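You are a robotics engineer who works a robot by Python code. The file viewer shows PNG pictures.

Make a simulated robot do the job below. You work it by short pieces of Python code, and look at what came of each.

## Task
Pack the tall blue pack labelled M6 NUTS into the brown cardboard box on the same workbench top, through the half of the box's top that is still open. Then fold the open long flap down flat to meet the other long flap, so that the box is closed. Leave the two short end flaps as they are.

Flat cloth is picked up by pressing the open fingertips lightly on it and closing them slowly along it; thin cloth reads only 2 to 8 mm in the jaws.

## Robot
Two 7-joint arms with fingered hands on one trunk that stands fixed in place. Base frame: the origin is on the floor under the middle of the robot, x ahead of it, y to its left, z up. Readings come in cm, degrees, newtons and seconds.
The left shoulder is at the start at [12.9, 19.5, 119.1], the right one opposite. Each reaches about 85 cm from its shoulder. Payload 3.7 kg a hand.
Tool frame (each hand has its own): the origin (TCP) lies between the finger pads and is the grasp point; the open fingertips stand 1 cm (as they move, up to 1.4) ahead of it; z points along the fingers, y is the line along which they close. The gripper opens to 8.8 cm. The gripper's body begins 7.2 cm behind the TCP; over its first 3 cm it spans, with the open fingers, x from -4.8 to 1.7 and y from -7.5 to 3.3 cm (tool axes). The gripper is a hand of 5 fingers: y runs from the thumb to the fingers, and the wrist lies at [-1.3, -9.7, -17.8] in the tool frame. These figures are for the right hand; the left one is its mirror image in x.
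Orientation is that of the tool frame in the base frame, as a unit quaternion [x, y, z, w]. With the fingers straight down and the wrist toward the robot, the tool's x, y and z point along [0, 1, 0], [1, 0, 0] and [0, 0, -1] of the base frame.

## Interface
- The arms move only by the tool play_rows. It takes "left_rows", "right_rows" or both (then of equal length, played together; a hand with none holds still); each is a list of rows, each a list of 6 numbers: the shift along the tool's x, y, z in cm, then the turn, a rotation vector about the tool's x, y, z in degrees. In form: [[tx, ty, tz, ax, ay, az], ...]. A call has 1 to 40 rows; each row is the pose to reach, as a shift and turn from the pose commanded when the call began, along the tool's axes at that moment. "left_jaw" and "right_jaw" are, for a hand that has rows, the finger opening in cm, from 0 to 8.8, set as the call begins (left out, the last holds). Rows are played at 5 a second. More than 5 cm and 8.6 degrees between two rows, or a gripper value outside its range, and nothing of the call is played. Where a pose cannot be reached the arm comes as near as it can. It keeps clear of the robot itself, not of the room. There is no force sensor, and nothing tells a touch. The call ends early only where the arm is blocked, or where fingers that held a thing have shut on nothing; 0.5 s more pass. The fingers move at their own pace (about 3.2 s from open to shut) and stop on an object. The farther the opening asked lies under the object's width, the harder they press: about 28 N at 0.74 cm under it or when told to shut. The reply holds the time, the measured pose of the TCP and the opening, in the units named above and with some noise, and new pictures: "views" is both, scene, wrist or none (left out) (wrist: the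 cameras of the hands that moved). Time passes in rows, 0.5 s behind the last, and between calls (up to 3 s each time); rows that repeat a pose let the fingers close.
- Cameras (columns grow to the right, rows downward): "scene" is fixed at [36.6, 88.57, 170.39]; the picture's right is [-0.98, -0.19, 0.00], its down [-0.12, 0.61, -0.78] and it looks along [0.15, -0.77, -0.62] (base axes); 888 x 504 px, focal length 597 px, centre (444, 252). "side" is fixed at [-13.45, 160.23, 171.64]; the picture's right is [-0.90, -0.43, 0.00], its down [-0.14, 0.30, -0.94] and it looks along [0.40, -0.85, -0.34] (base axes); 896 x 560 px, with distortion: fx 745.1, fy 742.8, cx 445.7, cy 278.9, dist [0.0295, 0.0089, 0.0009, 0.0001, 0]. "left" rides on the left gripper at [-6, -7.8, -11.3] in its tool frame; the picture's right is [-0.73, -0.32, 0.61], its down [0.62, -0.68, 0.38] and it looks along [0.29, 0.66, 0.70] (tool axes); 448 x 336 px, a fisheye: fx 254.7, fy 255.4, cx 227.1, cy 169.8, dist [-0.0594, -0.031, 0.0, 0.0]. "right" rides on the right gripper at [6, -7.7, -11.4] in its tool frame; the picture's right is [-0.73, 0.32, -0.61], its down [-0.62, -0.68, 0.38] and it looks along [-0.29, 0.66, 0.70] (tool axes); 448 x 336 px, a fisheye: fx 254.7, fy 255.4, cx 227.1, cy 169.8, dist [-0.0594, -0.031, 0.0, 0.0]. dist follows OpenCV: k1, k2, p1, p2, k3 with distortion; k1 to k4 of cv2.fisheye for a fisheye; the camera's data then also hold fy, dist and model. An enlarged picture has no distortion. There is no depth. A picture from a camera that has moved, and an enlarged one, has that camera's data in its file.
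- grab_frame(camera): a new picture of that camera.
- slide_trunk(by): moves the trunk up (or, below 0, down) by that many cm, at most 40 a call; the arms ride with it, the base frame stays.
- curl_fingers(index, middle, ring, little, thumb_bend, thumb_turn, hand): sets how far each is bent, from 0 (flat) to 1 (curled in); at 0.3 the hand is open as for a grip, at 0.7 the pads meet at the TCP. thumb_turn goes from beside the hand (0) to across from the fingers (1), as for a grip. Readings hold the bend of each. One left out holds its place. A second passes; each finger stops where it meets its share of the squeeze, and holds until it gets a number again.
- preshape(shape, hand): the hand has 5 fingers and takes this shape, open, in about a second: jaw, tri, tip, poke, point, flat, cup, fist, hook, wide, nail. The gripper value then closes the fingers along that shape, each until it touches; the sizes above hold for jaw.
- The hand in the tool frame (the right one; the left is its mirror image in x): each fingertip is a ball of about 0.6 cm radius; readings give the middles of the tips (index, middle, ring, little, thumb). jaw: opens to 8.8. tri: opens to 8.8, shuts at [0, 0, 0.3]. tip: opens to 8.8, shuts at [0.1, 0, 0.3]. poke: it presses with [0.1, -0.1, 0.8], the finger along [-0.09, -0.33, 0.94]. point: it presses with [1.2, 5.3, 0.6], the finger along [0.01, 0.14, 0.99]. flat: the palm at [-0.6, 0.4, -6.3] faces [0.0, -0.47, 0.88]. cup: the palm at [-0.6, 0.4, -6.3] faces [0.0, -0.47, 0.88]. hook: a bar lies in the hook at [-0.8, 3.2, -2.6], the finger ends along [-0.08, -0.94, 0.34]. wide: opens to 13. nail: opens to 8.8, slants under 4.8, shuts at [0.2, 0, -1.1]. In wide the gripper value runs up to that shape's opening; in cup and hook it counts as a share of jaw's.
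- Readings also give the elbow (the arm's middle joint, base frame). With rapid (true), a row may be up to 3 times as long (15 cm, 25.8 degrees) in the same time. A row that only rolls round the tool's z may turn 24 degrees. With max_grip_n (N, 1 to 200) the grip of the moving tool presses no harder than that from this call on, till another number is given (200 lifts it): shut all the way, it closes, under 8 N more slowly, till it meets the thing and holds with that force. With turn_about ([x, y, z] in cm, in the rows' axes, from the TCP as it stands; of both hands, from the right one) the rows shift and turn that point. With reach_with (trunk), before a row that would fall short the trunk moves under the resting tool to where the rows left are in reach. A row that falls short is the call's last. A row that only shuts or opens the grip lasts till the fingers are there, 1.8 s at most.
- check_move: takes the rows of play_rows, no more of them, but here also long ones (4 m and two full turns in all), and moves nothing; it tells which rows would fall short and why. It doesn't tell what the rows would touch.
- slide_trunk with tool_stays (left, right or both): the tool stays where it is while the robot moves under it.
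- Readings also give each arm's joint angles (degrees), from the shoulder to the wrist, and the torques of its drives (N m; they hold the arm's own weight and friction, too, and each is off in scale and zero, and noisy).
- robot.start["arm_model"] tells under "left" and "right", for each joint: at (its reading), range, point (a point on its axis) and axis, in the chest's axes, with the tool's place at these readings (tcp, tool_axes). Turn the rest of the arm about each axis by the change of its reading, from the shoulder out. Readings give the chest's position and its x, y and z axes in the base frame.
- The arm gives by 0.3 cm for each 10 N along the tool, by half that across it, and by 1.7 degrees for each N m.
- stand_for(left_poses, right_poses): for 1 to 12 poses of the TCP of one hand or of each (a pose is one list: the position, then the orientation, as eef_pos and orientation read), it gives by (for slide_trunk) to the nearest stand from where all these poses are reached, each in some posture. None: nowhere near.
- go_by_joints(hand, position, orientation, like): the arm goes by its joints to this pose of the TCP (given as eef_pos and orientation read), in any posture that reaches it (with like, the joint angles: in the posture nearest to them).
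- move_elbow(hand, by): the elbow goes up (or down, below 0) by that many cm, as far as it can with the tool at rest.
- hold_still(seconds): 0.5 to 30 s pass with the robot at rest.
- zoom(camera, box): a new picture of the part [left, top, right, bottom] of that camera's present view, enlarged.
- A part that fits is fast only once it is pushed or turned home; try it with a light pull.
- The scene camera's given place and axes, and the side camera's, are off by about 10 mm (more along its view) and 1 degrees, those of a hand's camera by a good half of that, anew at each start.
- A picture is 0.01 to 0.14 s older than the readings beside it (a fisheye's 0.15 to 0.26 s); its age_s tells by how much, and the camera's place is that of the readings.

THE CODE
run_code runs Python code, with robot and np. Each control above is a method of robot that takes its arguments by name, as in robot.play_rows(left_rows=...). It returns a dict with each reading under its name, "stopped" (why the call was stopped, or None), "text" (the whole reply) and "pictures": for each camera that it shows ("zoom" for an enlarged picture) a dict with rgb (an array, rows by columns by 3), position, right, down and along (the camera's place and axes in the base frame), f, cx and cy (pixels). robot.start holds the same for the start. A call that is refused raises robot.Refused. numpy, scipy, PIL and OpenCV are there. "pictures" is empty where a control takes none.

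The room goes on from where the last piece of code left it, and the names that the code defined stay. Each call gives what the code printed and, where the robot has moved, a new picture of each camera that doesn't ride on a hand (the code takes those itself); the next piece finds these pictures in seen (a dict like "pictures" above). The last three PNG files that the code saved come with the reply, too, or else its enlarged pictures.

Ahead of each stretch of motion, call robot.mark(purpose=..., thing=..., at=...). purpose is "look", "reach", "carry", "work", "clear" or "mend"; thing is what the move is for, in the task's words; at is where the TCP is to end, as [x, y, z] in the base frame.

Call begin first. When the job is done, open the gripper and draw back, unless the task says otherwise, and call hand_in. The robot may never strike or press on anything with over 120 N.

Request:
begin()

```text
The code runs in /workdir/runs/start0.
time_s: 0.0
left_eef_pos: [28.66, 37.56, 134.9]
left_orientation: [0.707, 0.707, -0.001, 0.0]
left_finger_gap: 8.77
left_shape: jaw
left_bend: [0.3, 0.3, 0.3, 0.3, 0.3, 0.97]
left_fingertips: [[-0.53, 4.92, 0.22], [0.9, 4.98, 0.33], [2.3, 4.98, 0.0], [3.54, 4.88, -1.6], [0.0, -4.98, 0.09]]
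left_joint angles: [74.8, 121.3, 0.3, 115.5, 127.3, -98.0, 22.0]
left_joint torques: [-2.66, 4.36, 4.47, -3.66, -0.26, 0.32, 0.02]
left_elbow: [-0.34, 47.6, 130.72]
right_eef_pos: [47.48, 7.34, 139.37]
right_orientation: [0.707, 0.707, 0.0, 0.0]
right_finger_gap: 8.76
right_shape: jaw
right_bend: [0.3, 0.3, 0.3, 0.3, 0.3, 0.97]
right_fingertips: [[0.57, 4.92, 0.2], [-0.91, 4.93, 0.3], [-2.3, 4.98, 0.05], [-3.68, 4.78, -1.61], [0.03, -4.98, 0.18]]
right_joint angles: [146.6, 6.9, -68.1, 82.1, -88.8, 112.7, -103.7]
right_joint torques: [12.57, 2.09, 4.64, -2.35, -0.48, -0.13, -0.04]
right_elbow: [37.31, -20.89, 141.89]
trunk travel left (down, up): [-21.2, 20.4]
chest position: [11.01, 0.08, 119.69]
chest axes: [[0.9638, 0.0, -0.2666], [0.0, 1.0, 0.0], [0.2666, 0.0, 0.9638]]
at 0 s; pictures: scene, side
```

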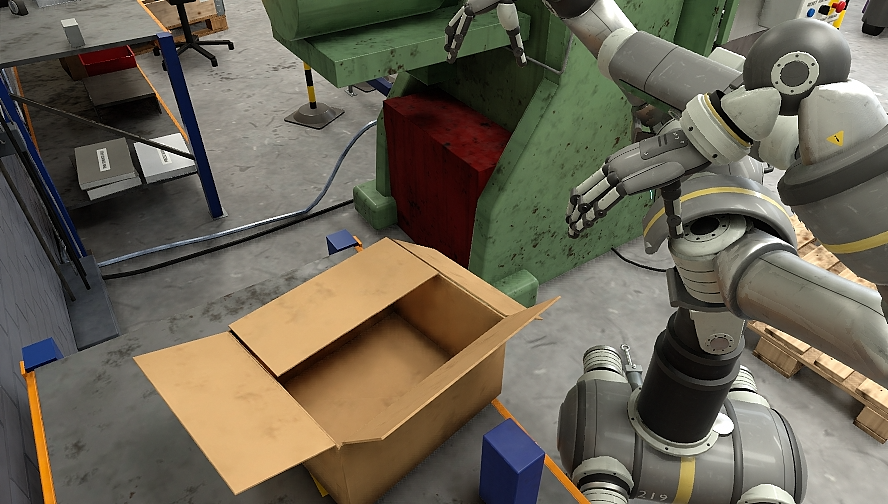

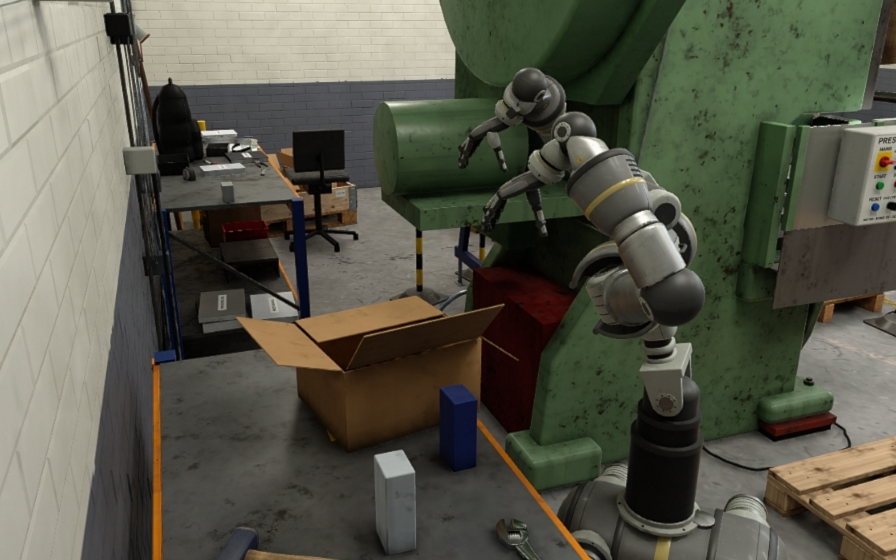

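```python
import pprint, PIL.Image as I
s=robot.start
print(s.keys())
pprint.pprint(s['arm_model'])
for k,v in s['pictures'].items():
    print(k,{a:b for a,b in v.items() if a!='rgb'})
z1=robot.zoom(camera='scene',box=[110,200,610,504])
z2=robot.zoom(camera='side',box=[220,270,560,560])
print(z1['text']); print(z2['text'])
print({a:b for a,b in z1['pictures']['zoom'].items() if a!='rgb'}, z1['pictures']['zoom']['rgb'].shape)
```

```text
dict_keys(['stopped', 'text', 'time_s', 'left_eef_pos', 'left_orientation', 'left_finger_gap', 'left_shape', 'left_bend', 'left_fingertips', 'left_joint angles', 'left_joint torques', 'left_elbow', 'right_eef_pos', 'right_orientation', 'right_finger_gap', 'right_shape', 'right_bend', 'right_fingertips', 'right_joint angles', 'right_joint torques', 'right_elbow', 'trunk travel left (down, up)', 'chest position', 'chest axes', 'pictures', 'arm_model'])
{'left': {'at': [74.81, 121.28, 0.28, 115.5, 127.3, -97.99, 21.99],
          'axis': [[0.0, -1.0, 0.0],
                   [0.2621, 0.0, 0.965],
                   [0.5011, -0.8546, -0.1361],
                   [0.826, 0.5193, -0.2193],
                   [-0.4486, 0.3702, -0.8134],
                   [-0.2291, -0.9274, -0.2957],
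                   [-0.7931, 0.0018, 0.6091]],
          'point': [[2.0, 12.5, 0.0],
                    [2.0, 19.5, 0.0],
                    [-3.0, 28.03, 1.36],
                    [-13.9, 47.93, 7.43],
                    [-10.52, 46.61, 17.04],
                    [-1.15, 38.87, 34.03],
                    [3.22, 38.86, 30.68]],
          'range': [[-66.0, 170.0],
                    [-23.0, 147.0],
                    [-147.0, 147.0],
                    [2.0, 144.0],
                    [-164.0, 164.0],
                    [-115.0, 115.0],
                    [-172.0, 172.0]],
          'slides': [False, False, False, False, False, False, False],
          'tcp': [12.93, 37.58, 19.48],
          'tool_axes': [[0.0011, 1.0, -0.0015],
                        [0.9637, -0.0007, 0.2668],
                        [0.2668, -0.0017, -0.9637]]},
 'right': {'at': [146.59, 6.89, -68.08, 82.14, -88.83, 112.74, -103.72],
           'axis': [[0.0, -1.0, 0.0],
                    [0.8348, 0.0, -0.5506],
                    [0.5466, -0.1201, 0.8287],
                    [-0.7991, -0.3706, 0.4734],
                    [-0.1732, 0.8959, 0.409],
                    [-0.5919, 0.2372, -0.7703],
                    [0.7929, 0.0, -0.6093]],
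           'point': [[2.0, -12.5, 0.0],
                     [2.0, -19.5, 0.0],
                     [7.46, -20.7, 8.27],
                     [19.44, -20.73, 28.48],
                     [19.46, -12.66, 34.84],
                     [15.85, 6.06, 43.38],
                     [20.21, 6.06, 40.03]],
           'range': [[-66.0, 170.0],
                     [-23.0, 147.0],
                     [-147.0, 147.0],
                     [2.0, 144.0],
                     [-164.0, 164.0],
                     [-115.0, 115.0],
                     [-172.0, 172.0]],
           'slides': [False, False, False, False, False, False, False],
           'tcp': [29.92, 7.32, 28.82],
           'tool_axes': [[0.0, 1.0, 0.0],
                         [0.9638, 0.0, 0.2665],
                         [0.2665, 0.0, -0.9638]]}}
scene {'position': array([ 36.6 ,  88.57, 170.39]), 'right': array([-0.9814, -0.1918,  0.    ]), 'down': array([-0.1199,  0.6134, -0.7806]), 'along': array([ 0.1497, -0.7661, -0.625 ]), 'f': 596.8, 'cx': 444.0, 'cy': 252.0, 'age_s': 0.068}
right {'position': array([ 39.75,  13.42, 150.95]), 'right': array([ 0.3217, -0.7273,  0.6063]), 'down': array([-0.6824, -0.6219, -0.384 ]), 'along': array([ 0.6564, -0.2902, -0.6964]), 'f': 254.7, 'cx': 227.1, 'cy': 169.8, 'fy': 255.4, 'dist': array([-0.0594, -0.031 ,  0.    ,  0.    ]), 'model': 'fisheye', 'age_s': 0.207}
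left {'position': array([ 20.96,  31.6 , 146.39]), 'right': array([-0.3242, -0.7269, -0.6054]), 'down': array([-0.681 ,  0.6235, -0.384 ]), 'along': array([ 0.6566,  0.2878, -0.6973]), 'f': 254.7, 'cx': 227.1, 'cy': 169.8, 'fy': 255.4, 'dist': array([-0.0594, -0.031 ,  0.    ,  0.    ]), 'model': 'fisheye', 'age_s': 0.235}
side {'position': array([-13.45, 160.23, 171.64]), 'right': array([-0.9047, -0.426 ,  0.    ]), 'down': array([-0.1436,  0.305 , -0.9415]), 'along': array([ 0.401 , -0.8518, -0.3371]), 'f': 745.1, 'cx': 445.7, 'cy': 278.9, 'fy': 742.8, 'dist': array([0.0295, 0.0089, 0.0009, 0.0001, 0.    ]), 'model': 'radial', 'age_s': 0.072}
1.66 times; it has an f, cx and cy of its own
1.95 times; it has an f, cx and cy of its own
{'position': array([ 36.6 ,  88.57, 170.39]), 'right': array([-0.9814, -0.1918,  0.    ]), 'down': array([-0.1199,  0.6134, -0.7806]), 'along': array([ 0.1497, -0.7661, -0.625 ]), 'f': 989.4, 'cx': 583.3, 'cy': 86.2, 'age_s': 0.068} (504, 888, 3)
at 0 s; pictures: 002_zoom.png, 003_zoom.png
```

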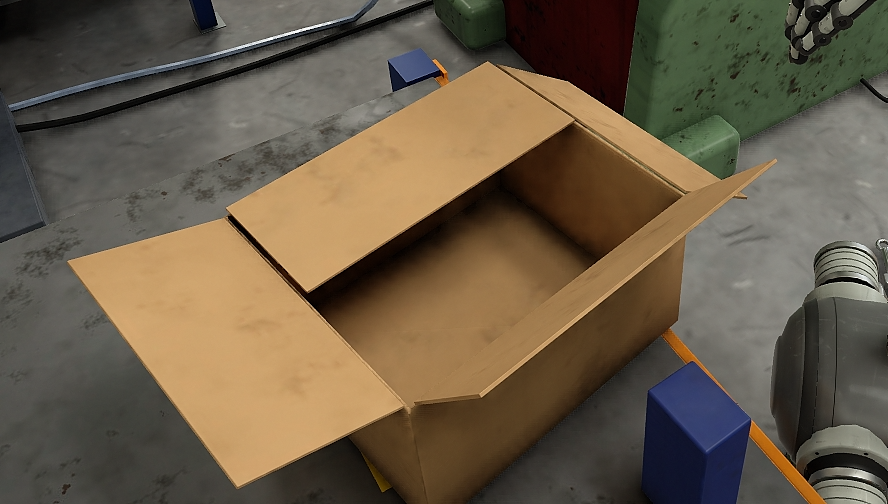

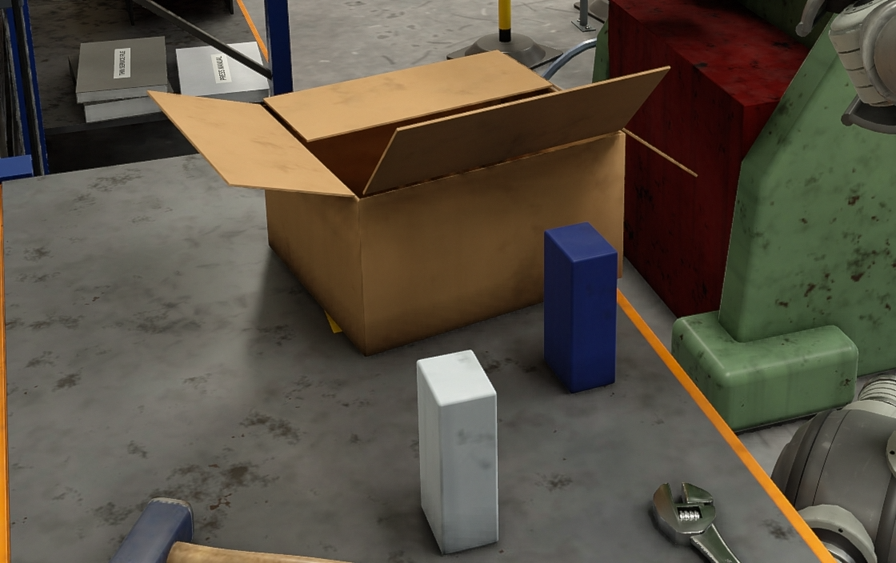

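```python
import cv2
def save(p,name,scale=1):
    im=I.fromarray(p['rgb'] if isinstance(p,dict) else p)
    if scale!=1: im=im.resize((int(im.width*scale),int(im.height*scale)),I.LANCZOS)
    im.save(name)
L0=robot.grab_frame(camera='left')['pictures']['left']
R0=robot.grab_frame(camera='right')['pictures']['right']
save(L0,'L0.png',2.5);save(R0,'R0.png',2.5)
```

```text
at 0 s; pictures: L0.png, R0.png
```

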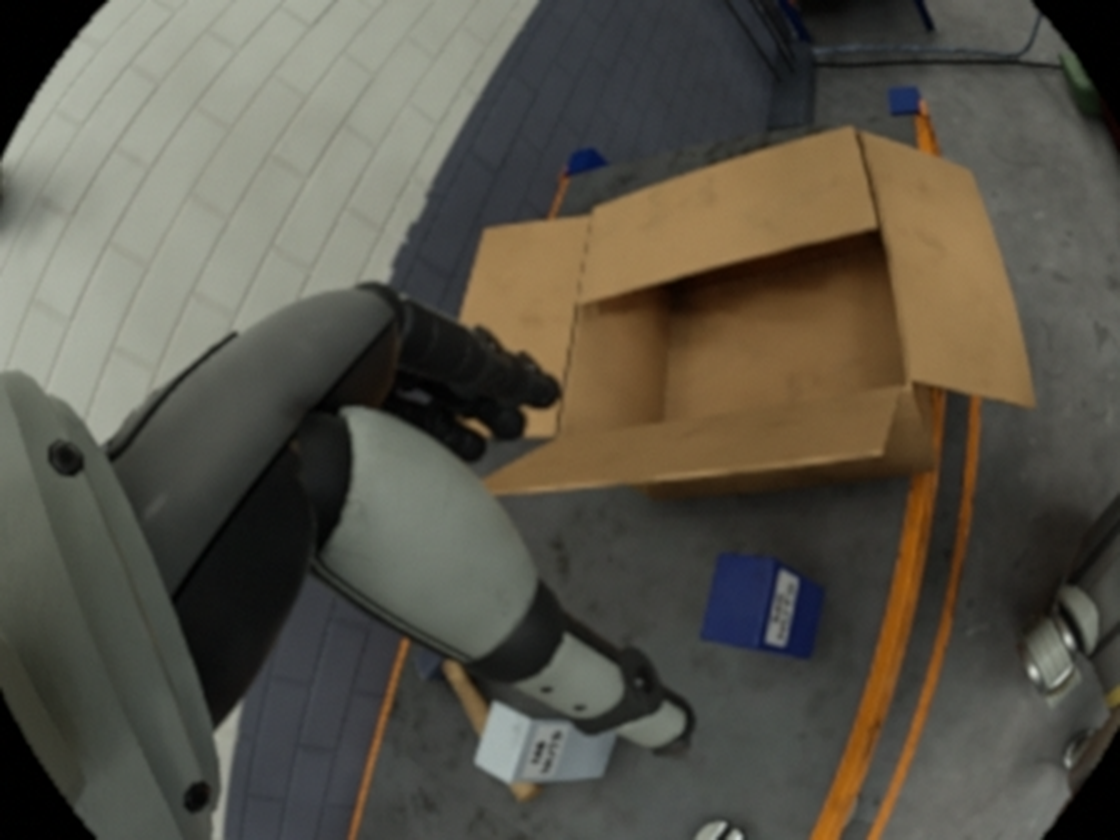

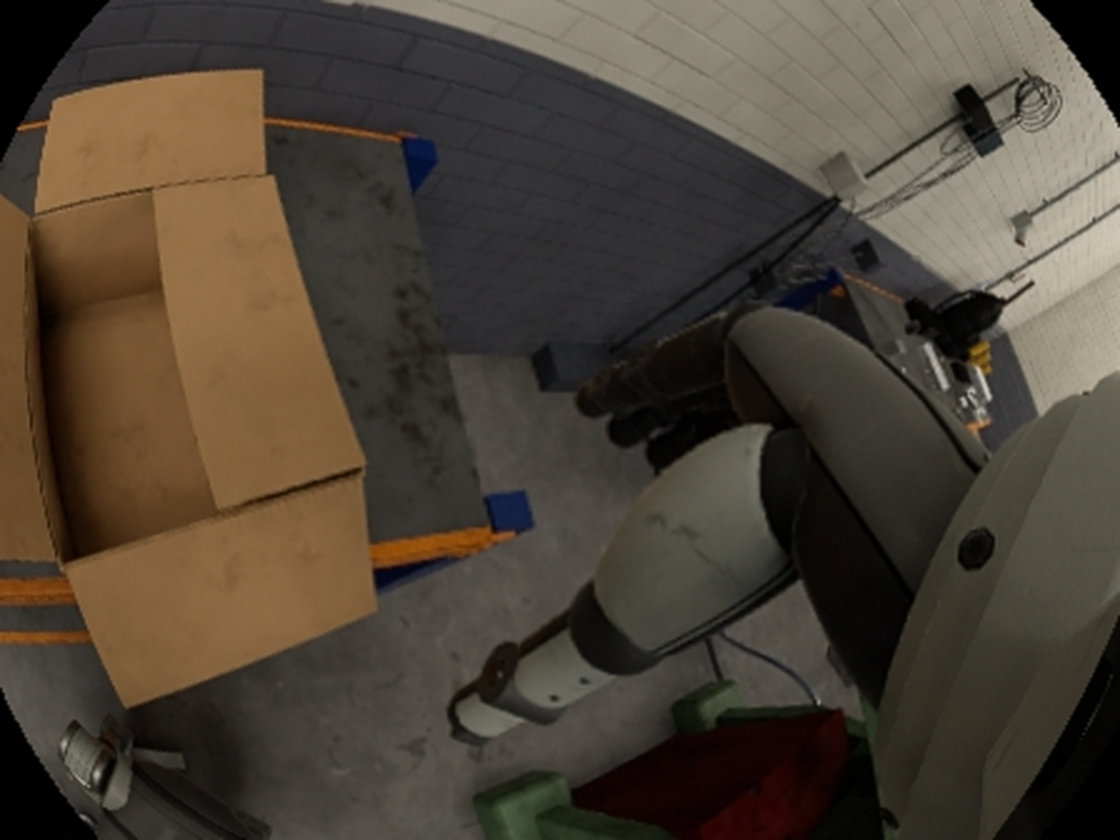

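```python
zl=robot.zoom(camera='left',box=[270,210,345,275])['pictures']['zoom']
zl2=robot.zoom(camera='left',box=[180,265,255,330])['pictures']['zoom']
print({a:b for a,b in zl.items() if a!='rgb'}, zl['rgb'].shape)
save(zl,'a.png',2);save(zl2,'b.png',2)
```

```text
{'position': array([ 20.96,  31.6 , 146.39]), 'right': array([-0.3242, -0.7269, -0.6054]), 'down': array([-0.681 ,  0.6235, -0.384 ]), 'along': array([ 0.6566,  0.2878, -0.6973]), 'f': 1171.3, 'cx': -201.6, 'cy': -159.1, 'age_s': 0.235} (448, 448, 3)
at 0 s; pictures: a.png, b.png
```

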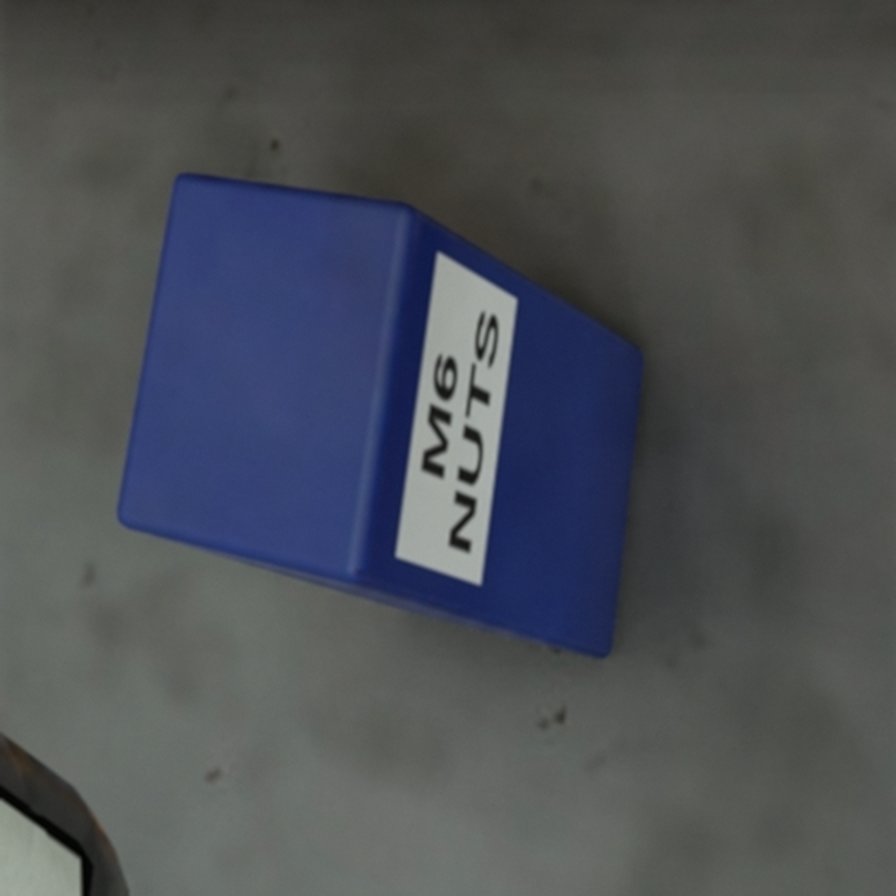

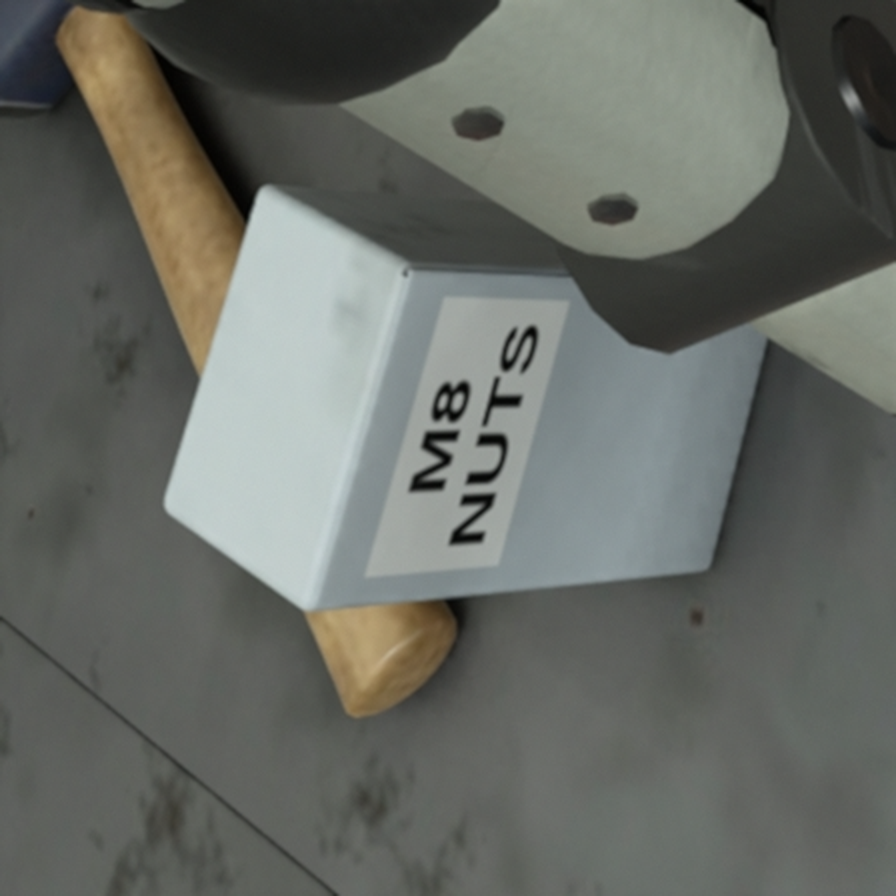

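```python
ZS=z1['pictures']['zoom']; ZD=z2['pictures']['zoom']
ZL=robot.zoom(camera='left',box=[180,40,420,275])['pictures']['zoom']
ZR=robot.zoom(camera='right',box=[0,20,220,290])['pictures']['zoom']
for p in (ZL,ZR,ZD): print({a:b for a,b in p.items() if a!='rgb'}, p['rgb'].shape)
save(ZL,'a.png',2.5);save(ZR,'b.png',2.5)
```

```text
{'position': array([ 20.96,  31.6 , 146.39]), 'right': array([-0.3242, -0.7269, -0.6054]), 'down': array([-0.681 ,  0.6235, -0.384 ]), 'along': array([ 0.6566,  0.2878, -0.6973]), 'f': 295.1, 'cx': 62.5, 'cy': 258.0, 'age_s': 0.235} (448, 448, 3)
{'position': array([ 39.75,  13.42, 150.95]), 'right': array([ 0.3217, -0.7273,  0.6063]), 'down': array([-0.6824, -0.6219, -0.384 ]), 'along': array([ 0.6564, -0.2902, -0.6964]), 'f': 104.4, 'cx': 223.8, 'cy': 223.8, 'age_s': 0.207} (448, 448, 3)
{'position': array([-13.45, 160.23, 171.64]), 'right': array([-0.9047, -0.426 ,  0.    ]), 'down': array([-0.1436,  0.305 , -0.9415]), 'along': array([ 0.401 , -0.8518, -0.3371]), 'f': 1450.0, 'cx': 555.8, 'cy': 17.3, 'age_s': 0.072} (563, 896, 3)
at 0 s; pictures: a.png, b.png
```

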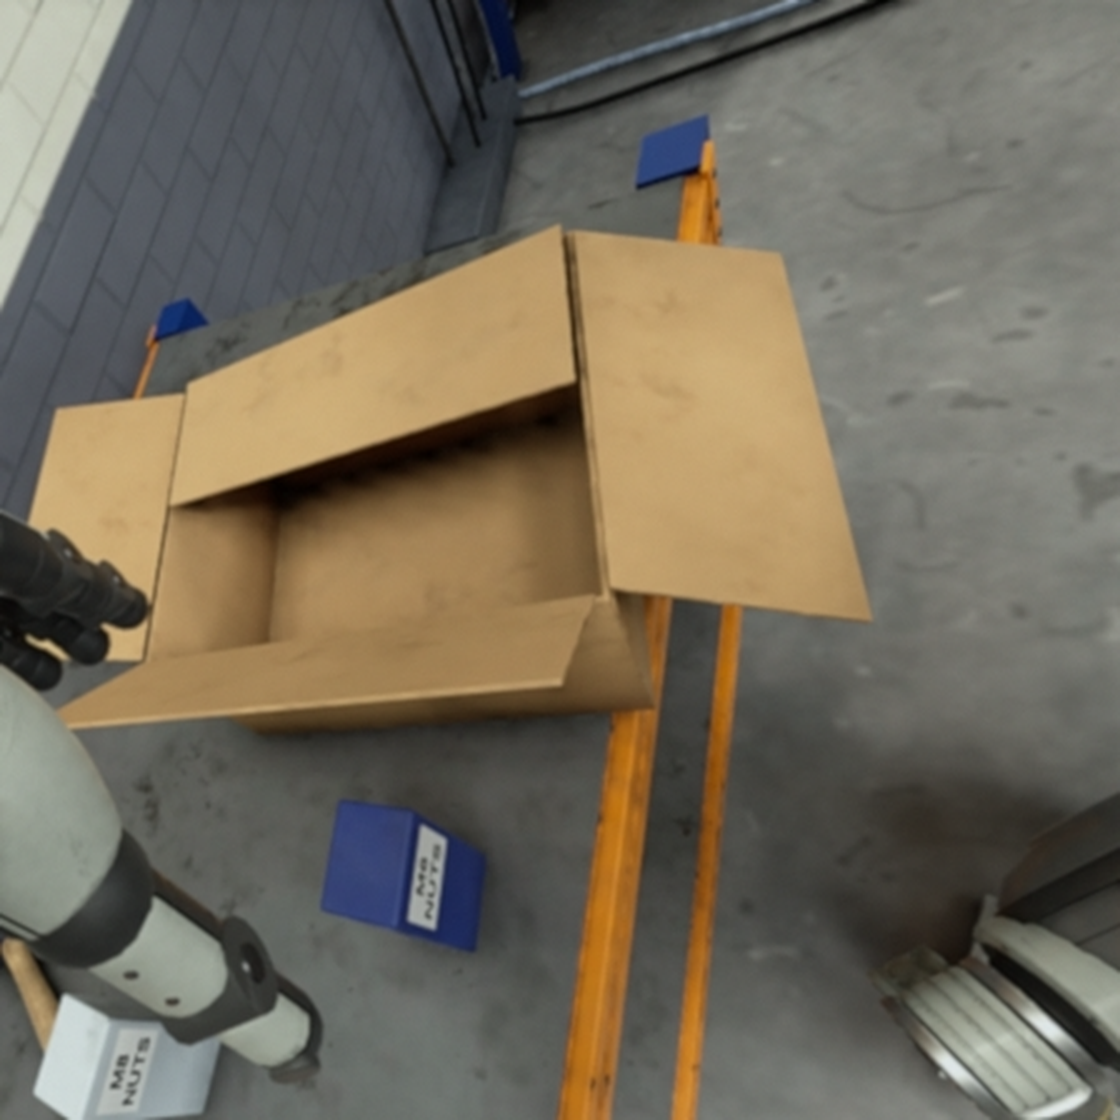

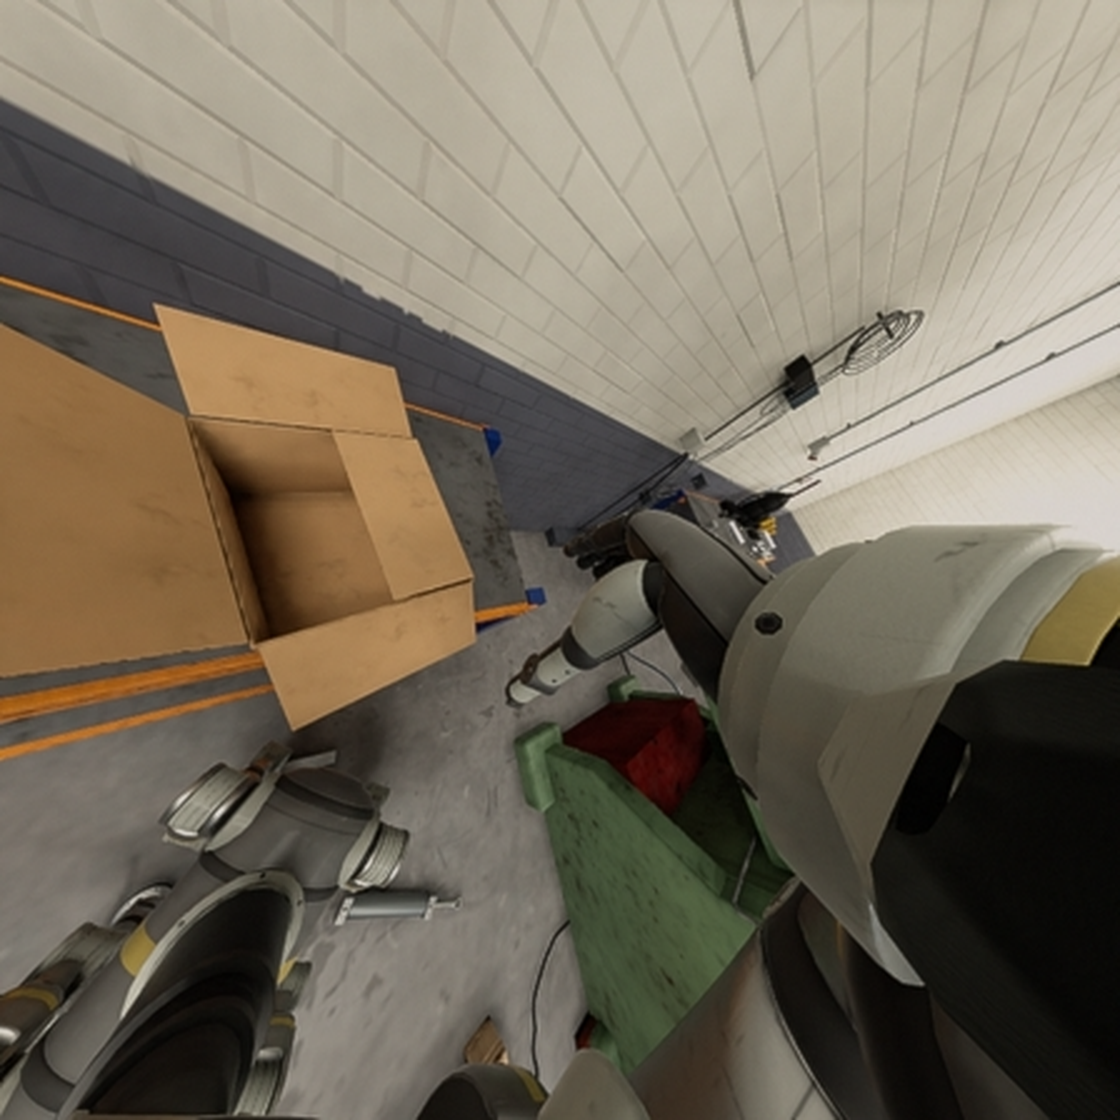

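```python
from scipy.spatial.transform import Rotation as Rot
from scipy.optimize import least_squares
np.set_printoptions(precision=2,suppress=True,linewidth=160)
def camR(p): return np.array([p['right'],p['down'],p['along']],float).T
def proj(p,X,c=None):
    R=camR(p); t=np.array(p['position'],float)
    if c is not None:
        t=t+R@c[:3]; R=R@Rot.from_rotvec(np.radians(c[3:6])).as_matrix()
    q=(np.atleast_2d(X)-t)@R
    m=p.get('model'); f=p['f']; fy=p.get('fy',f)
    if m=='fisheye':
        r=np.hypot(q[:,0],q[:,1])+1e-12; th=np.arctan2(r,q[:,2]); k=p['dist']
        td=th*(1+k[0]*th**2+k[1]*th**4)
        x=q[:,0]/r*td;y=q[:,1]/r*td
    else:
        x=q[:,0]/q[:,2];y=q[:,1]/q[:,2]
        if m=='radial':
            k1,k2,p1,p2,k3=p['dist']; r2=x*x+y*y; g=1+k1*r2+k2*r2*r2
            x,y=x*g+2*p1*x*y+p2*(r2+2*x*x), y*g+p1*(r2+2*y*y)+2*p2*x*y
    o=np.c_[f*x+p['cx'],fy*y+p['cy']]
    return o[0] if np.ndim(X)==1 else o
V={'S':(ZS,'scene',1,1.0),'D':(ZD,'side',1,1.0),'L':(ZL,'left',2.5,0.6),'R':(R0,'right',2.5,0.6),'l':(zl,'left',2,2.0)}
obs={
'cNR':dict(S=(488,61),D=(499,51),L=(560,225),R=(364,463)),
'cFR':dict(S=(227,208),D=(264,99),L=(188,382),R=(273,175)),
'cNM':dict(S=(575,120),D=(551,86),L=(575,383),R=(217,508)),
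'cFM':dict(S=(307,291),D=(307,140),L=(171,505),R=(153,190)),
'oN':dict(S=(776,160),D=(669,67),L=(562,683)),
'oF':dict(S=(481,396),D=(397,128)),
'oFh':dict(S=(414,404),D=(364,194)),
'oNh':dict(L=(595,597),D=(622,130)),
'fR':dict(S=(68,261),D=(149,92),L=(57,408),R=(262,70)),
'fL':dict(S=(238,487),D=(229,184),R=(56,99)),
'fLh':dict(S=(404,406),D=(355,196),R=(35,213)),
'nL':dict(S=(747,197),D=(697,176),L=(871,620),R=(127,707)),
'nR':dict(S=(567,81),L=(780,253),R=(376,610)),
'bFL':dict(D=(366,354),L=(258,735)),
'bNL':dict(S=(678,320),D=(622,276),L=(653,708)),
'pNR':dict(S=(693,361),D=(588,222),l=(410,203)),
'pFR':dict(S=(648,391),D=(544,230),l=(178,173)),
'pNL':dict(S=(751,419),D=(617,253),l=(357,580)),
'pFL':dict(S=(706,453),D=(572,262),l=(117,524)),
'pbNL':dict(D=(615,382),l=(610,658)),
}
names=list(obs); cams=['scene','side','left','right']
def uvn(v,uv):
    sc=V[v][2]; return (np.array(uv,float)+.5)/sc-.5
def res(x,usec=True):
    C={c:x[6*i:6*i+6] for i,c in enumerate(cams)}
    P=x[24:].reshape(-1,3); r=[]
    for n,X in zip(names,P):
        for v,uv in obs[n].items():
            p,c,sc,sg=V[v]
            r+=list((proj(p,X,C[c] if usec else None)-uvn(v,uv))/sg/(2 if n[0]=='p' else 1))
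    for c in cams:
        k=1 if c in('scene','side') else .55
        r+=list(C[c]/(k*np.array([.6,.6,1,.6,.6,.6])))
    return np.array(r)
x0=np.r_[np.zeros(24),np.tile([50,15,95.],len(names))]
a=least_squares(res,x0,args=(False,)); b=least_squares(res,a.x)
print(a.cost,b.cost); print(b.x[:24].reshape(4,6))
for n,X,Y in zip(names,a.x[24:].reshape(-1,3),b.x[24:].reshape(-1,3)): print(n,X,Y)
P=dict(zip(names,b.x[24:].reshape(-1,3))); CC=dict(zip(cams,b.x[:24].reshape(4,6)))
```

```text
3174.4774278292493 13.465478106693864
[[-0.78 -0.21 -0.25 -0.54 -0.36  0.08]
 [ 0.25  0.49  0.42  0.06  0.42  0.21]
 [-0.07  0.01  0.3  -0.28 -0.15  0.01]
 [ 0.06  0.18 -0.63 -0.06 -0.01 -0.06]]
cNR [ 63.6    9.09 106.85] [ 63.86   9.2  106.25]
cFR [ 80.93  34.04 106.54] [ 81.14  34.48 106.35]
cNM [ 52.8   16.46 106.62] [ 52.98  16.63 106.06]
cFM [ 70.04  41.41 106.42] [ 70.26  41.84 106.2 ]
oN [ 33.47  29.49 116.9 ] [ 33.78  29.63 116.3 ]
oF [ 50.19  55.32 117.52] [ 50.87  55.11 116.65]
oFh [ 57.65  50.03 106.66] [ 58.15  50.14 106.12]
oNh [ 41.63  24.23 105.5 ] [ 40.89  24.76 106.02]
fR [ 87.95  45.02 110.21] [ 88.1   45.65 110.28]
fL [ 65.86  60.04 110.19] [ 66.11  60.65 110.26]
fLh [ 58.67  49.99 106.17] [ 59.    50.29 105.81]
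nL [35.06 15.02 97.99] [35.25 15.1  97.26]
nR [56.12  0.7  99.26] [57.3   0.19 97.41]
bFL [59.66 50.63 87.46] [58.4  50.69 87.97]
bNL [40.45 24.23 88.29] [40.68 24.43 87.65]
pNR [ 38.14  39.43 102.85] [ 38.39  39.68 102.34]
pFR [ 41.29  42.96 102.89] [ 41.55  43.24 102.42]
pNL [ 33.1   43.93 102.84] [ 33.33  44.19 102.31]
pFL [ 36.22  47.49 102.89] [ 36.46  47.77 102.41]
pbNL [33.75 44.02 87.42] [33.23 44.21 87.68]
at 0 s; pictures: none, as the robot has not moved
```

```python
from PIL import ImageDraw
def pose(r,h='left'): return np.array(r[h+'_eef_pos'],float),Rot.from_quat(r[h+'_orientation'])
def tips(r,h='left'):
    p,R=pose(r,h); return p+R.apply(np.array(r[h+'_fingertips']))
def overlay(p,pts,c,name,scale=1,rad=None,lines=None):
    im=I.fromarray(p['rgb']); im=im.resize((int(im.width*scale),int(im.height*scale)),I.LANCZOS); d=ImageDraw.Draw(im)
    for X in pts:
        u=(proj(p,X,c)+.5)*scale-.5
        r=3 if rad is None else rad*p['f']*scale/np.dot(X-p['position'],p['along'])
        d.ellipse([u[0]-r,u[1]-r,u[0]+r,u[1]+r],outline=(255,0,0))
    for A,B in (lines or []):
        uu=(proj(p,np.linspace(A,B,12),c)+.5)*scale-.5
        d.line([tuple(q) for q in uu],fill=(0,255,0))
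    im.save(name)
T=np.r_[tips(s,'left'),tips(s,'right')]
HS=robot.zoom(camera='scene',box=[420,10,720,260])['pictures']['zoom']
HD=robot.zoom(camera='side',box=[440,130,570,250])['pictures']['zoom']
overlay(HS,T,CC['scene'],'a.png',2,.6);overlay(HD,T,CC['side'],'b.png',1.5,.6)
overlay(ZL,T[:5],CC['left'],'c.png',2.5,.6)
```

```text
at 0 s; pictures: a.png, b.png, c.png
```

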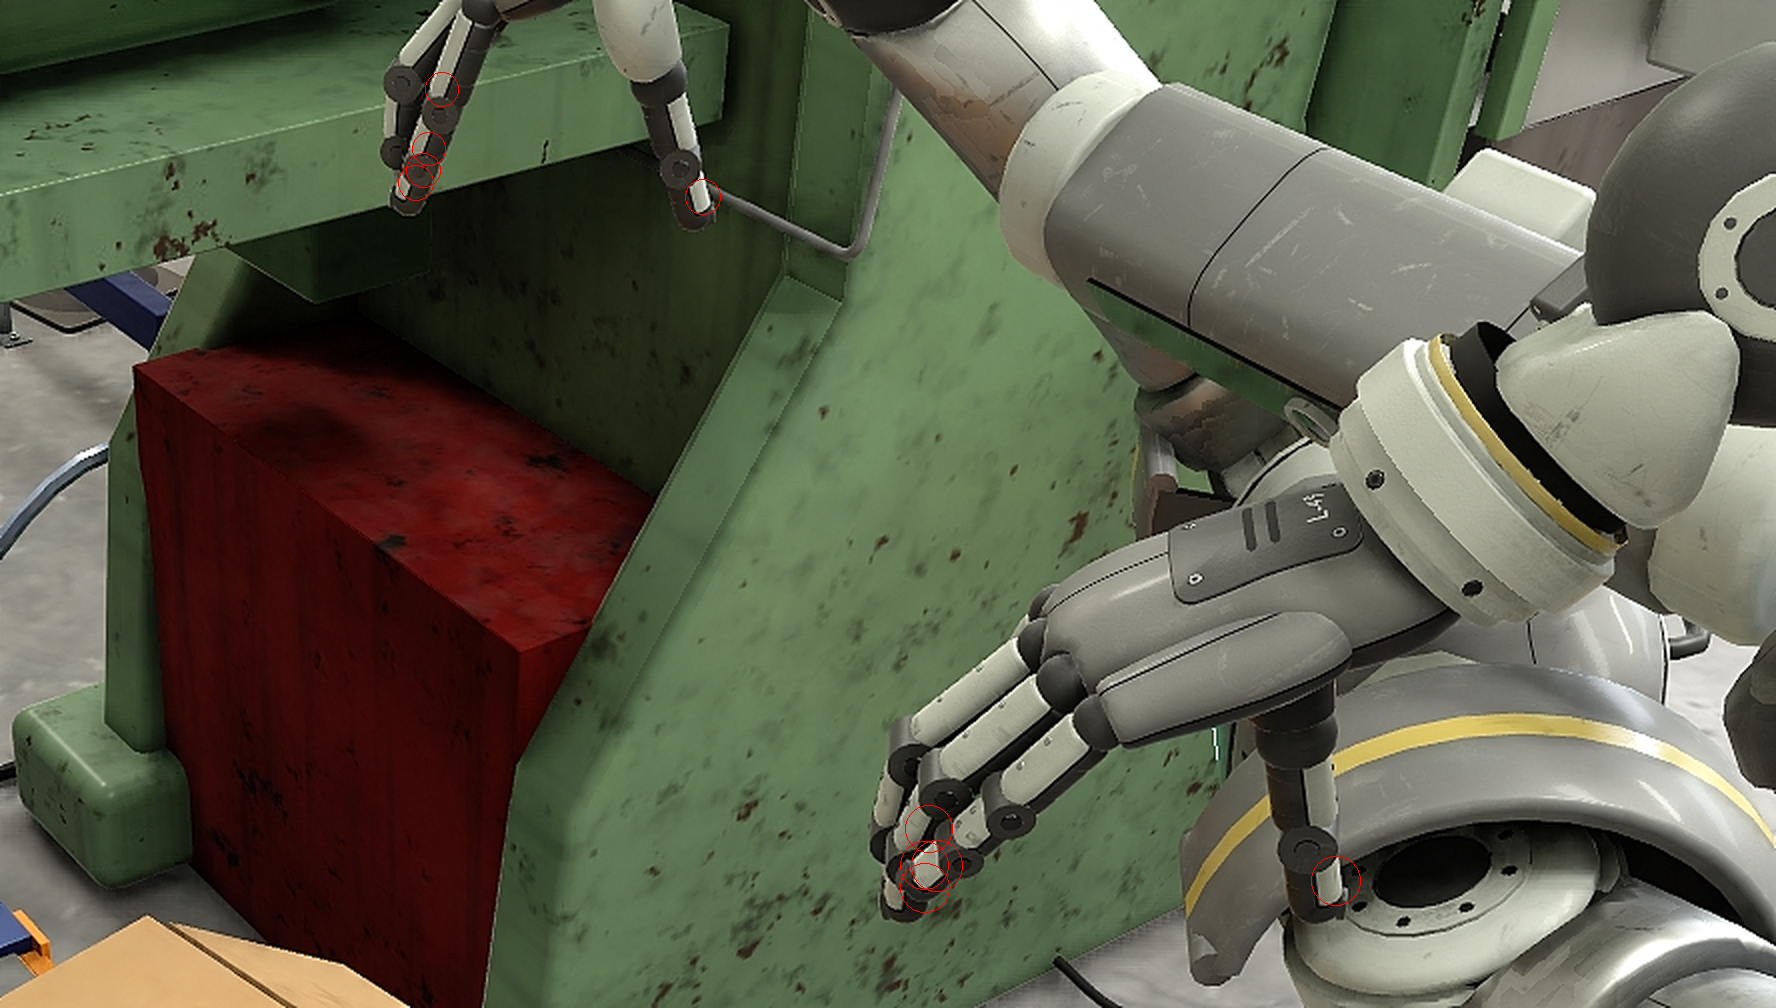

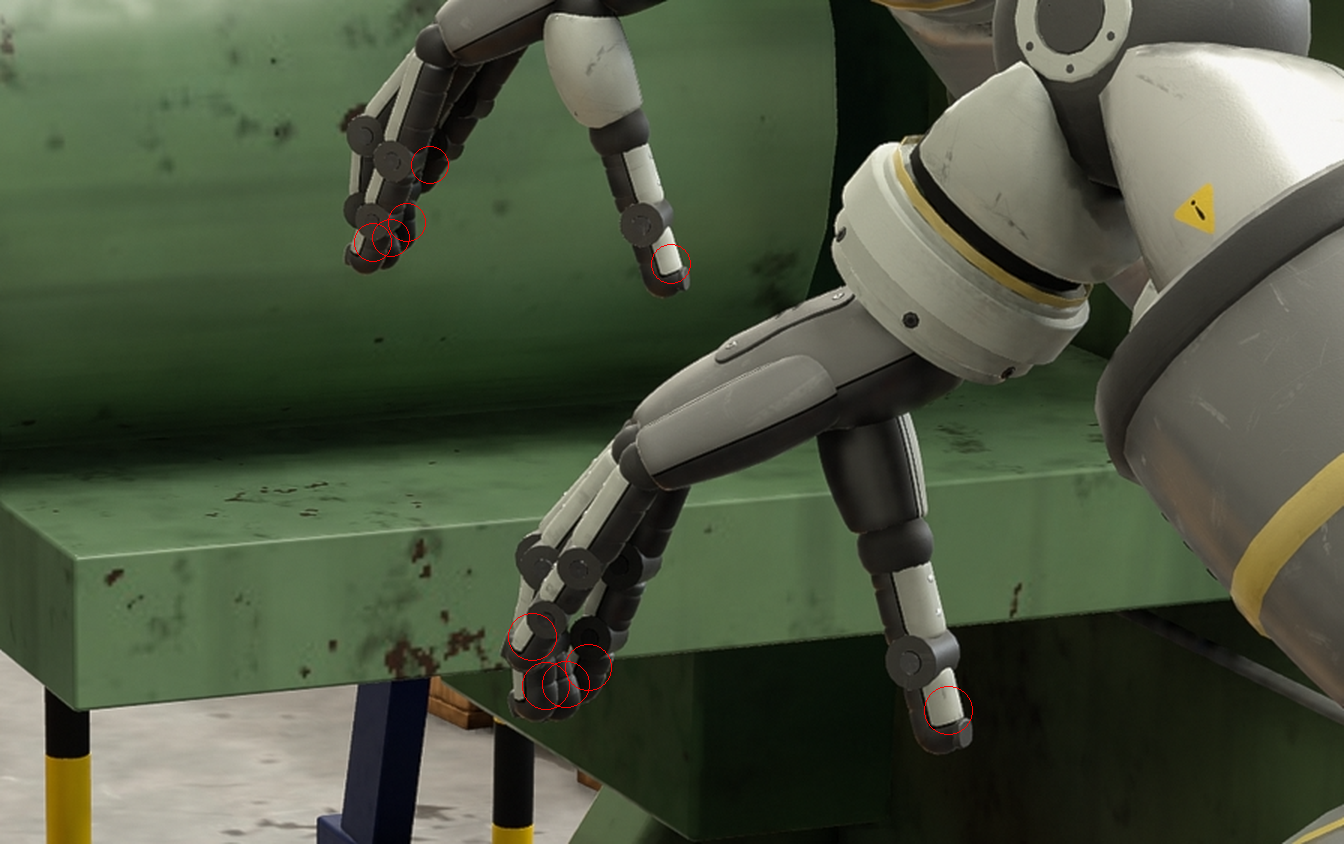

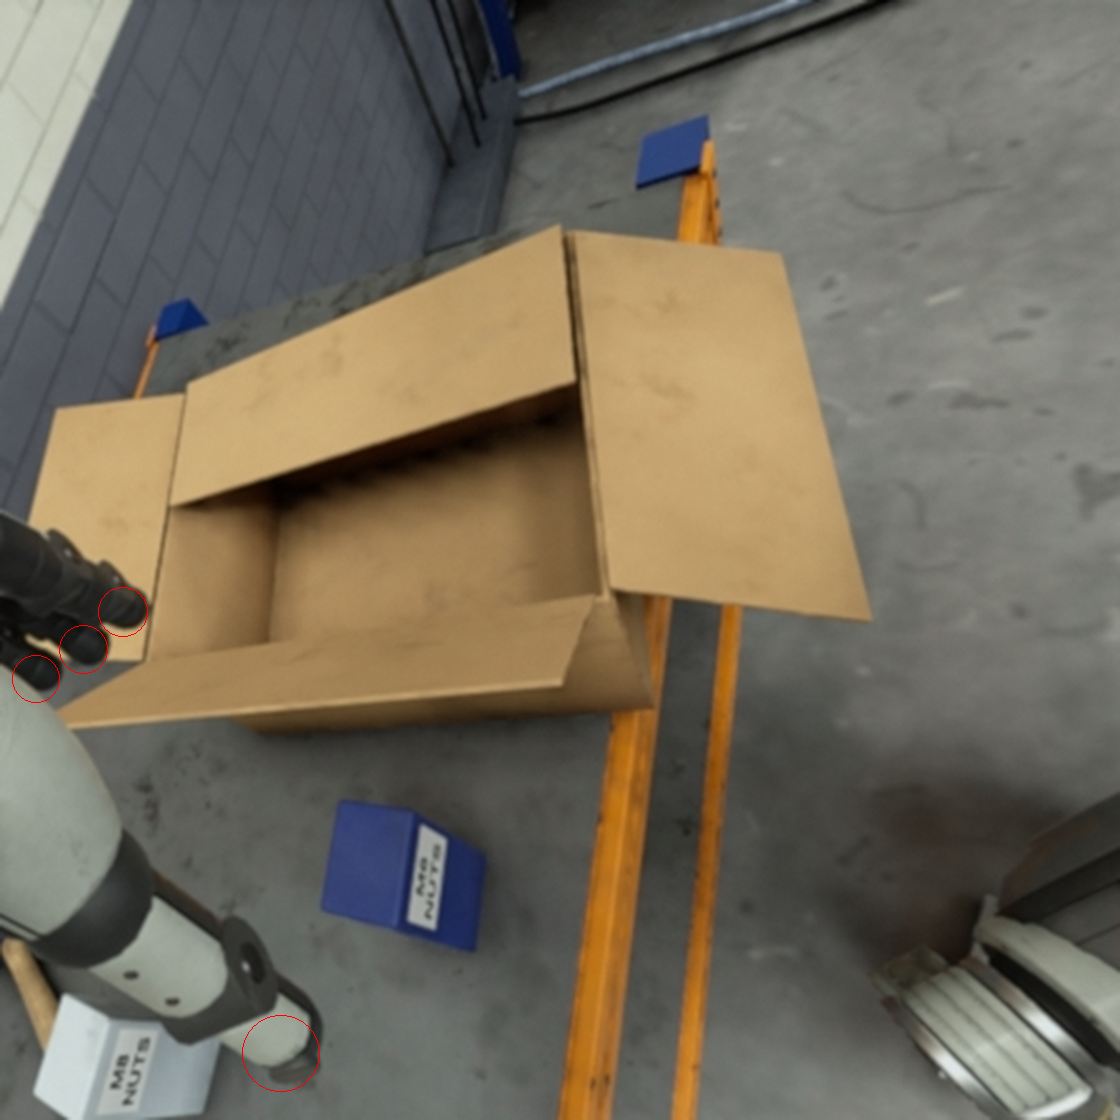

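```python
known=[(HS,'scene',2,T[4],(1317,897),3),(HS,'scene',2,T[9],(694,213),2.5),(HS,'scene',2,T[5],(406,199),2.5),
(HD,'side',1.5,T[4],(941,728),4),(HD,'side',1.5,T[9],(664,276),4),(HD,'side',1.5,T[5],(367,254),4),(HD,'side',1.5,T[0],(590,670),5),
(ZL,'left',2.5,T[0],(126,607),2),(ZL,'left',2.5,T[1],(87,643),2),(ZL,'left',2.5,T[4],(285,1046),3)]
def res2(x):
    r=list(res(x)); C={c:x[6*i:6*i+6] for i,c in enumerate(cams)}
    for p,c,sc,X,uv,sg in known: r+=list((proj(p,X,C[c])-((np.array(uv)+.5)/sc-.5))/sg)
    Q=dict(zip(names,x[24:].reshape(-1,3)))
    for m,n in [('cNR','cFR'),('cNM','cFM'),('fR','fL'),('nL','nR'),('oN','oF')]: r.append((Q[m][2]-Q[n][2])/.15)
    return np.array(r)
b2=least_squares(res2,b.x); print(b2.cost); print(b2.x[:24].reshape(4,6))
P=dict(zip(names,b2.x[24:].reshape(-1,3))); CC=dict(zip(cams,b2.x[:24].reshape(4,6)))
u=(P['cFR']-P['cNR']+P['cFM']-P['cNM']); u[2]=0; u/=np.linalg.norm(u); v=np.array([-u[1],u[0],0]); ez=np.array([0,0,1.])
H=(P['oFh']+P['oNh'])/2; B=np.c_[u,v,ez]
print('u',u,np.degrees(np.arctan2(u[1],u[0])),'H',H)
for n in names: print(n,P[n],(P[n]-H)@B)
```

```text
19.268221573266544
[[-0.64 -0.44 -0.51 -0.47 -0.25 -0.02]
 [ 0.24  0.51  0.42  0.19  0.52  0.02]
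 [-0.21  0.1   0.04 -0.2   0.02 -0.07]
 [ 0.12  0.22 -0.97 -0.17  0.04 -0.08]]
u [0.57 0.82 0.  ] 55.46755836569736 H [ 49.22  37.36 106.42]
cNR [ 63.52   9.16 106.66] [-15.13 -27.76   0.24]
cFR [ 80.83  34.36 106.64] [ 15.44 -27.74   0.22]
cNM [ 52.65  16.58 106.48] [-15.18 -14.6    0.06]
cFM [ 69.97  41.71 106.48] [ 15.34 -14.62   0.05]
oN [ 33.49  29.61 116.76] [-15.31   8.57  10.34]
oF [ 50.64  54.93 116.84] [15.28  8.79 10.41]
oFh [ 57.87  50.01 106.39] [15.32  0.05 -0.03]
oNh [ 40.58  24.72 106.46] [-15.32  -0.05   0.03]
fR [ 87.83  45.51 110.49] [ 28.59 -27.19   4.07]
fL [ 65.85  60.52 110.48] [28.5  -0.57  4.06]
fLh [ 58.71  50.16 106.09] [15.92 -0.56 -0.34]
nL [34.93 15.09 97.81] [-26.45  -0.85  -8.62]
nR [56.95  0.15 97.85] [-26.28 -27.46  -8.58]
bFL [58.09 50.49 88.26] [ 15.83   0.14 -18.16]
bNL [40.34 24.33 88.12] [-15.77  -0.07 -18.3 ]
pNR [ 38.09  39.56 102.72] [-4.5  10.42 -3.71]
pFR [ 41.25  43.11 102.77] [ 0.22  9.83 -3.66]
pNL [ 33.05  44.07 102.69] [-3.65 17.13 -3.74]
pFL [ 36.17  47.64 102.75] [ 1.06 16.58 -3.68]
pbNL [32.96 44.04 88.06] [ -3.72  17.18 -18.36]
at 0 s; pictures: none, as the robot has not moved
```

```python
from scipy.spatial.transform import Slerp
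from scipy.interpolate import BSpline
def W(a,b_,c): return H+B@np.array([a,b_,c],float)
def ori(yaw,lean):
    y=np.array([np.cos(np.radians(yaw)),np.sin(np.radians(yaw)),0]); w=np.array([-y[1],y[0],0]); l=np.radians(lean)
    z=-np.sin(l)*w-np.cos(l)*ez
    return Rot.from_matrix(np.c_[np.cross(y,z),y,z])
cmd=[np.array(s['left_eef_pos'],float),Rot.from_quat([.7071,.7071,0,0])]
def rows_of(poses,c=None):
    p0,R0_=c or cmd
    return [list(map(float,np.r_[R0_.inv().apply(p-p0),np.degrees((R0_.inv()*R).as_rotvec())])) for p,R in poses]
pc=(P['pNR']+P['pFR']+P['pNL']+P['pFL'])/4
wd=P['pNL']+P['pFL']-P['pNR']-P['pFR']; pyaw=np.degrees(np.arctan2(wd[1],wd[0]))-90
byaw=np.degrees(np.arctan2(u[1],u[0])); print(pc,pyaw,byaw)
Rg=ori(pyaw,8); Rb=ori(byaw,8)
G=pc+np.array([0,0,-2.5])-0.3*wd/np.linalg.norm(wd)
key=[(G+3*v+8*ez,Rg),(G,Rg),(G+3*v+8*ez,Rg),(G+3*v+31*ez,Rg),(W(0,-8,25),Rb),(W(0,-8,-5.8),Rb),(W(0,-8,5),Rb),(W(0,0,15),ori(byaw,30)),(W(0,12,14),ori(byaw,60)),(W(0,10,7),ori(byaw,65)),(W(0,0,11),ori(byaw,50)),(W(0,-11,1),ori(byaw,10))]
print(robot.check_move(left_rows=rows_of(key))['text'])
print(robot.stand_for(left_poses=[list(map(float,np.r_[p,R.as_quat()])) for p,R in key])['text'])
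sh=np.array([12.9,19.5,119.1])
for p,R in key:
    w=p+R.apply([1.3,-9.7,-17.8]); print(p,w,np.linalg.norm(w-sh))
zz=robot.zoom(camera='side',box=[440,50,720,340])['pictures']['zoom']
overlay(zz,[L0['position'],R0['position']],CC['side'],'a.png',1.5,1.5)
```

```text
[ 37.14  43.59 102.73] 48.27423324674484 55.46755836569736
left hand would fall short: row 1, 2, 3 (row 1: joint 4 at its end (1 is at the shoulder); short by 1.2 cm and 2.0 degrees; another posture of the arm reaches the last pose; with reach_with the robot looks for a place from which the rows are in reach)
left fingertips at the last pose, as now bent (base frame): [[61.5, 34.8, 107.4], [60.4, 35.7, 107.1], [59.3, 36.5, 107.1], [57.9, 37.2, 108.5], [55.5, 27.0, 107.5]]
by: 10.0
[ 34.89  45.1  108.23] [ 25.63  40.36 125.68] 25.307266167514246
[ 37.36  43.4  100.23] [ 28.1   38.66 117.68] 24.49811468895367
[ 34.89  45.1  108.23] [ 25.63  40.36 125.68] 25.307266167514246
[ 34.89  45.1  131.23] [ 25.63  40.36 148.68] 38.367254057984745
[ 55.82  32.83 131.42] [ 47.22  26.97 148.87] 46.03926882222051
[ 55.82  32.83 100.62] [ 47.22  26.97 118.07] 35.134061111349645
[ 55.82  32.83 111.42] [ 47.22  26.97 128.87] 36.452726529113725
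[ 49.22  37.36 121.42] [ 35.47  35.06 136.19] 32.29985394999836
[ 39.34  44.17 120.42] [ 20.61  45.28 128.2 ] 28.404984740938684
[ 40.99  43.03 113.42] [ 21.75  44.5  119.77] 26.524405196853458
[ 49.22  37.36 117.42] [ 31.8   37.58 127.87] 27.58648607381407
[ 58.29  31.13 107.42] [ 49.19  25.61 124.73] 37.22627555573912
at 0 s; pictures: scene, side, a.png
```

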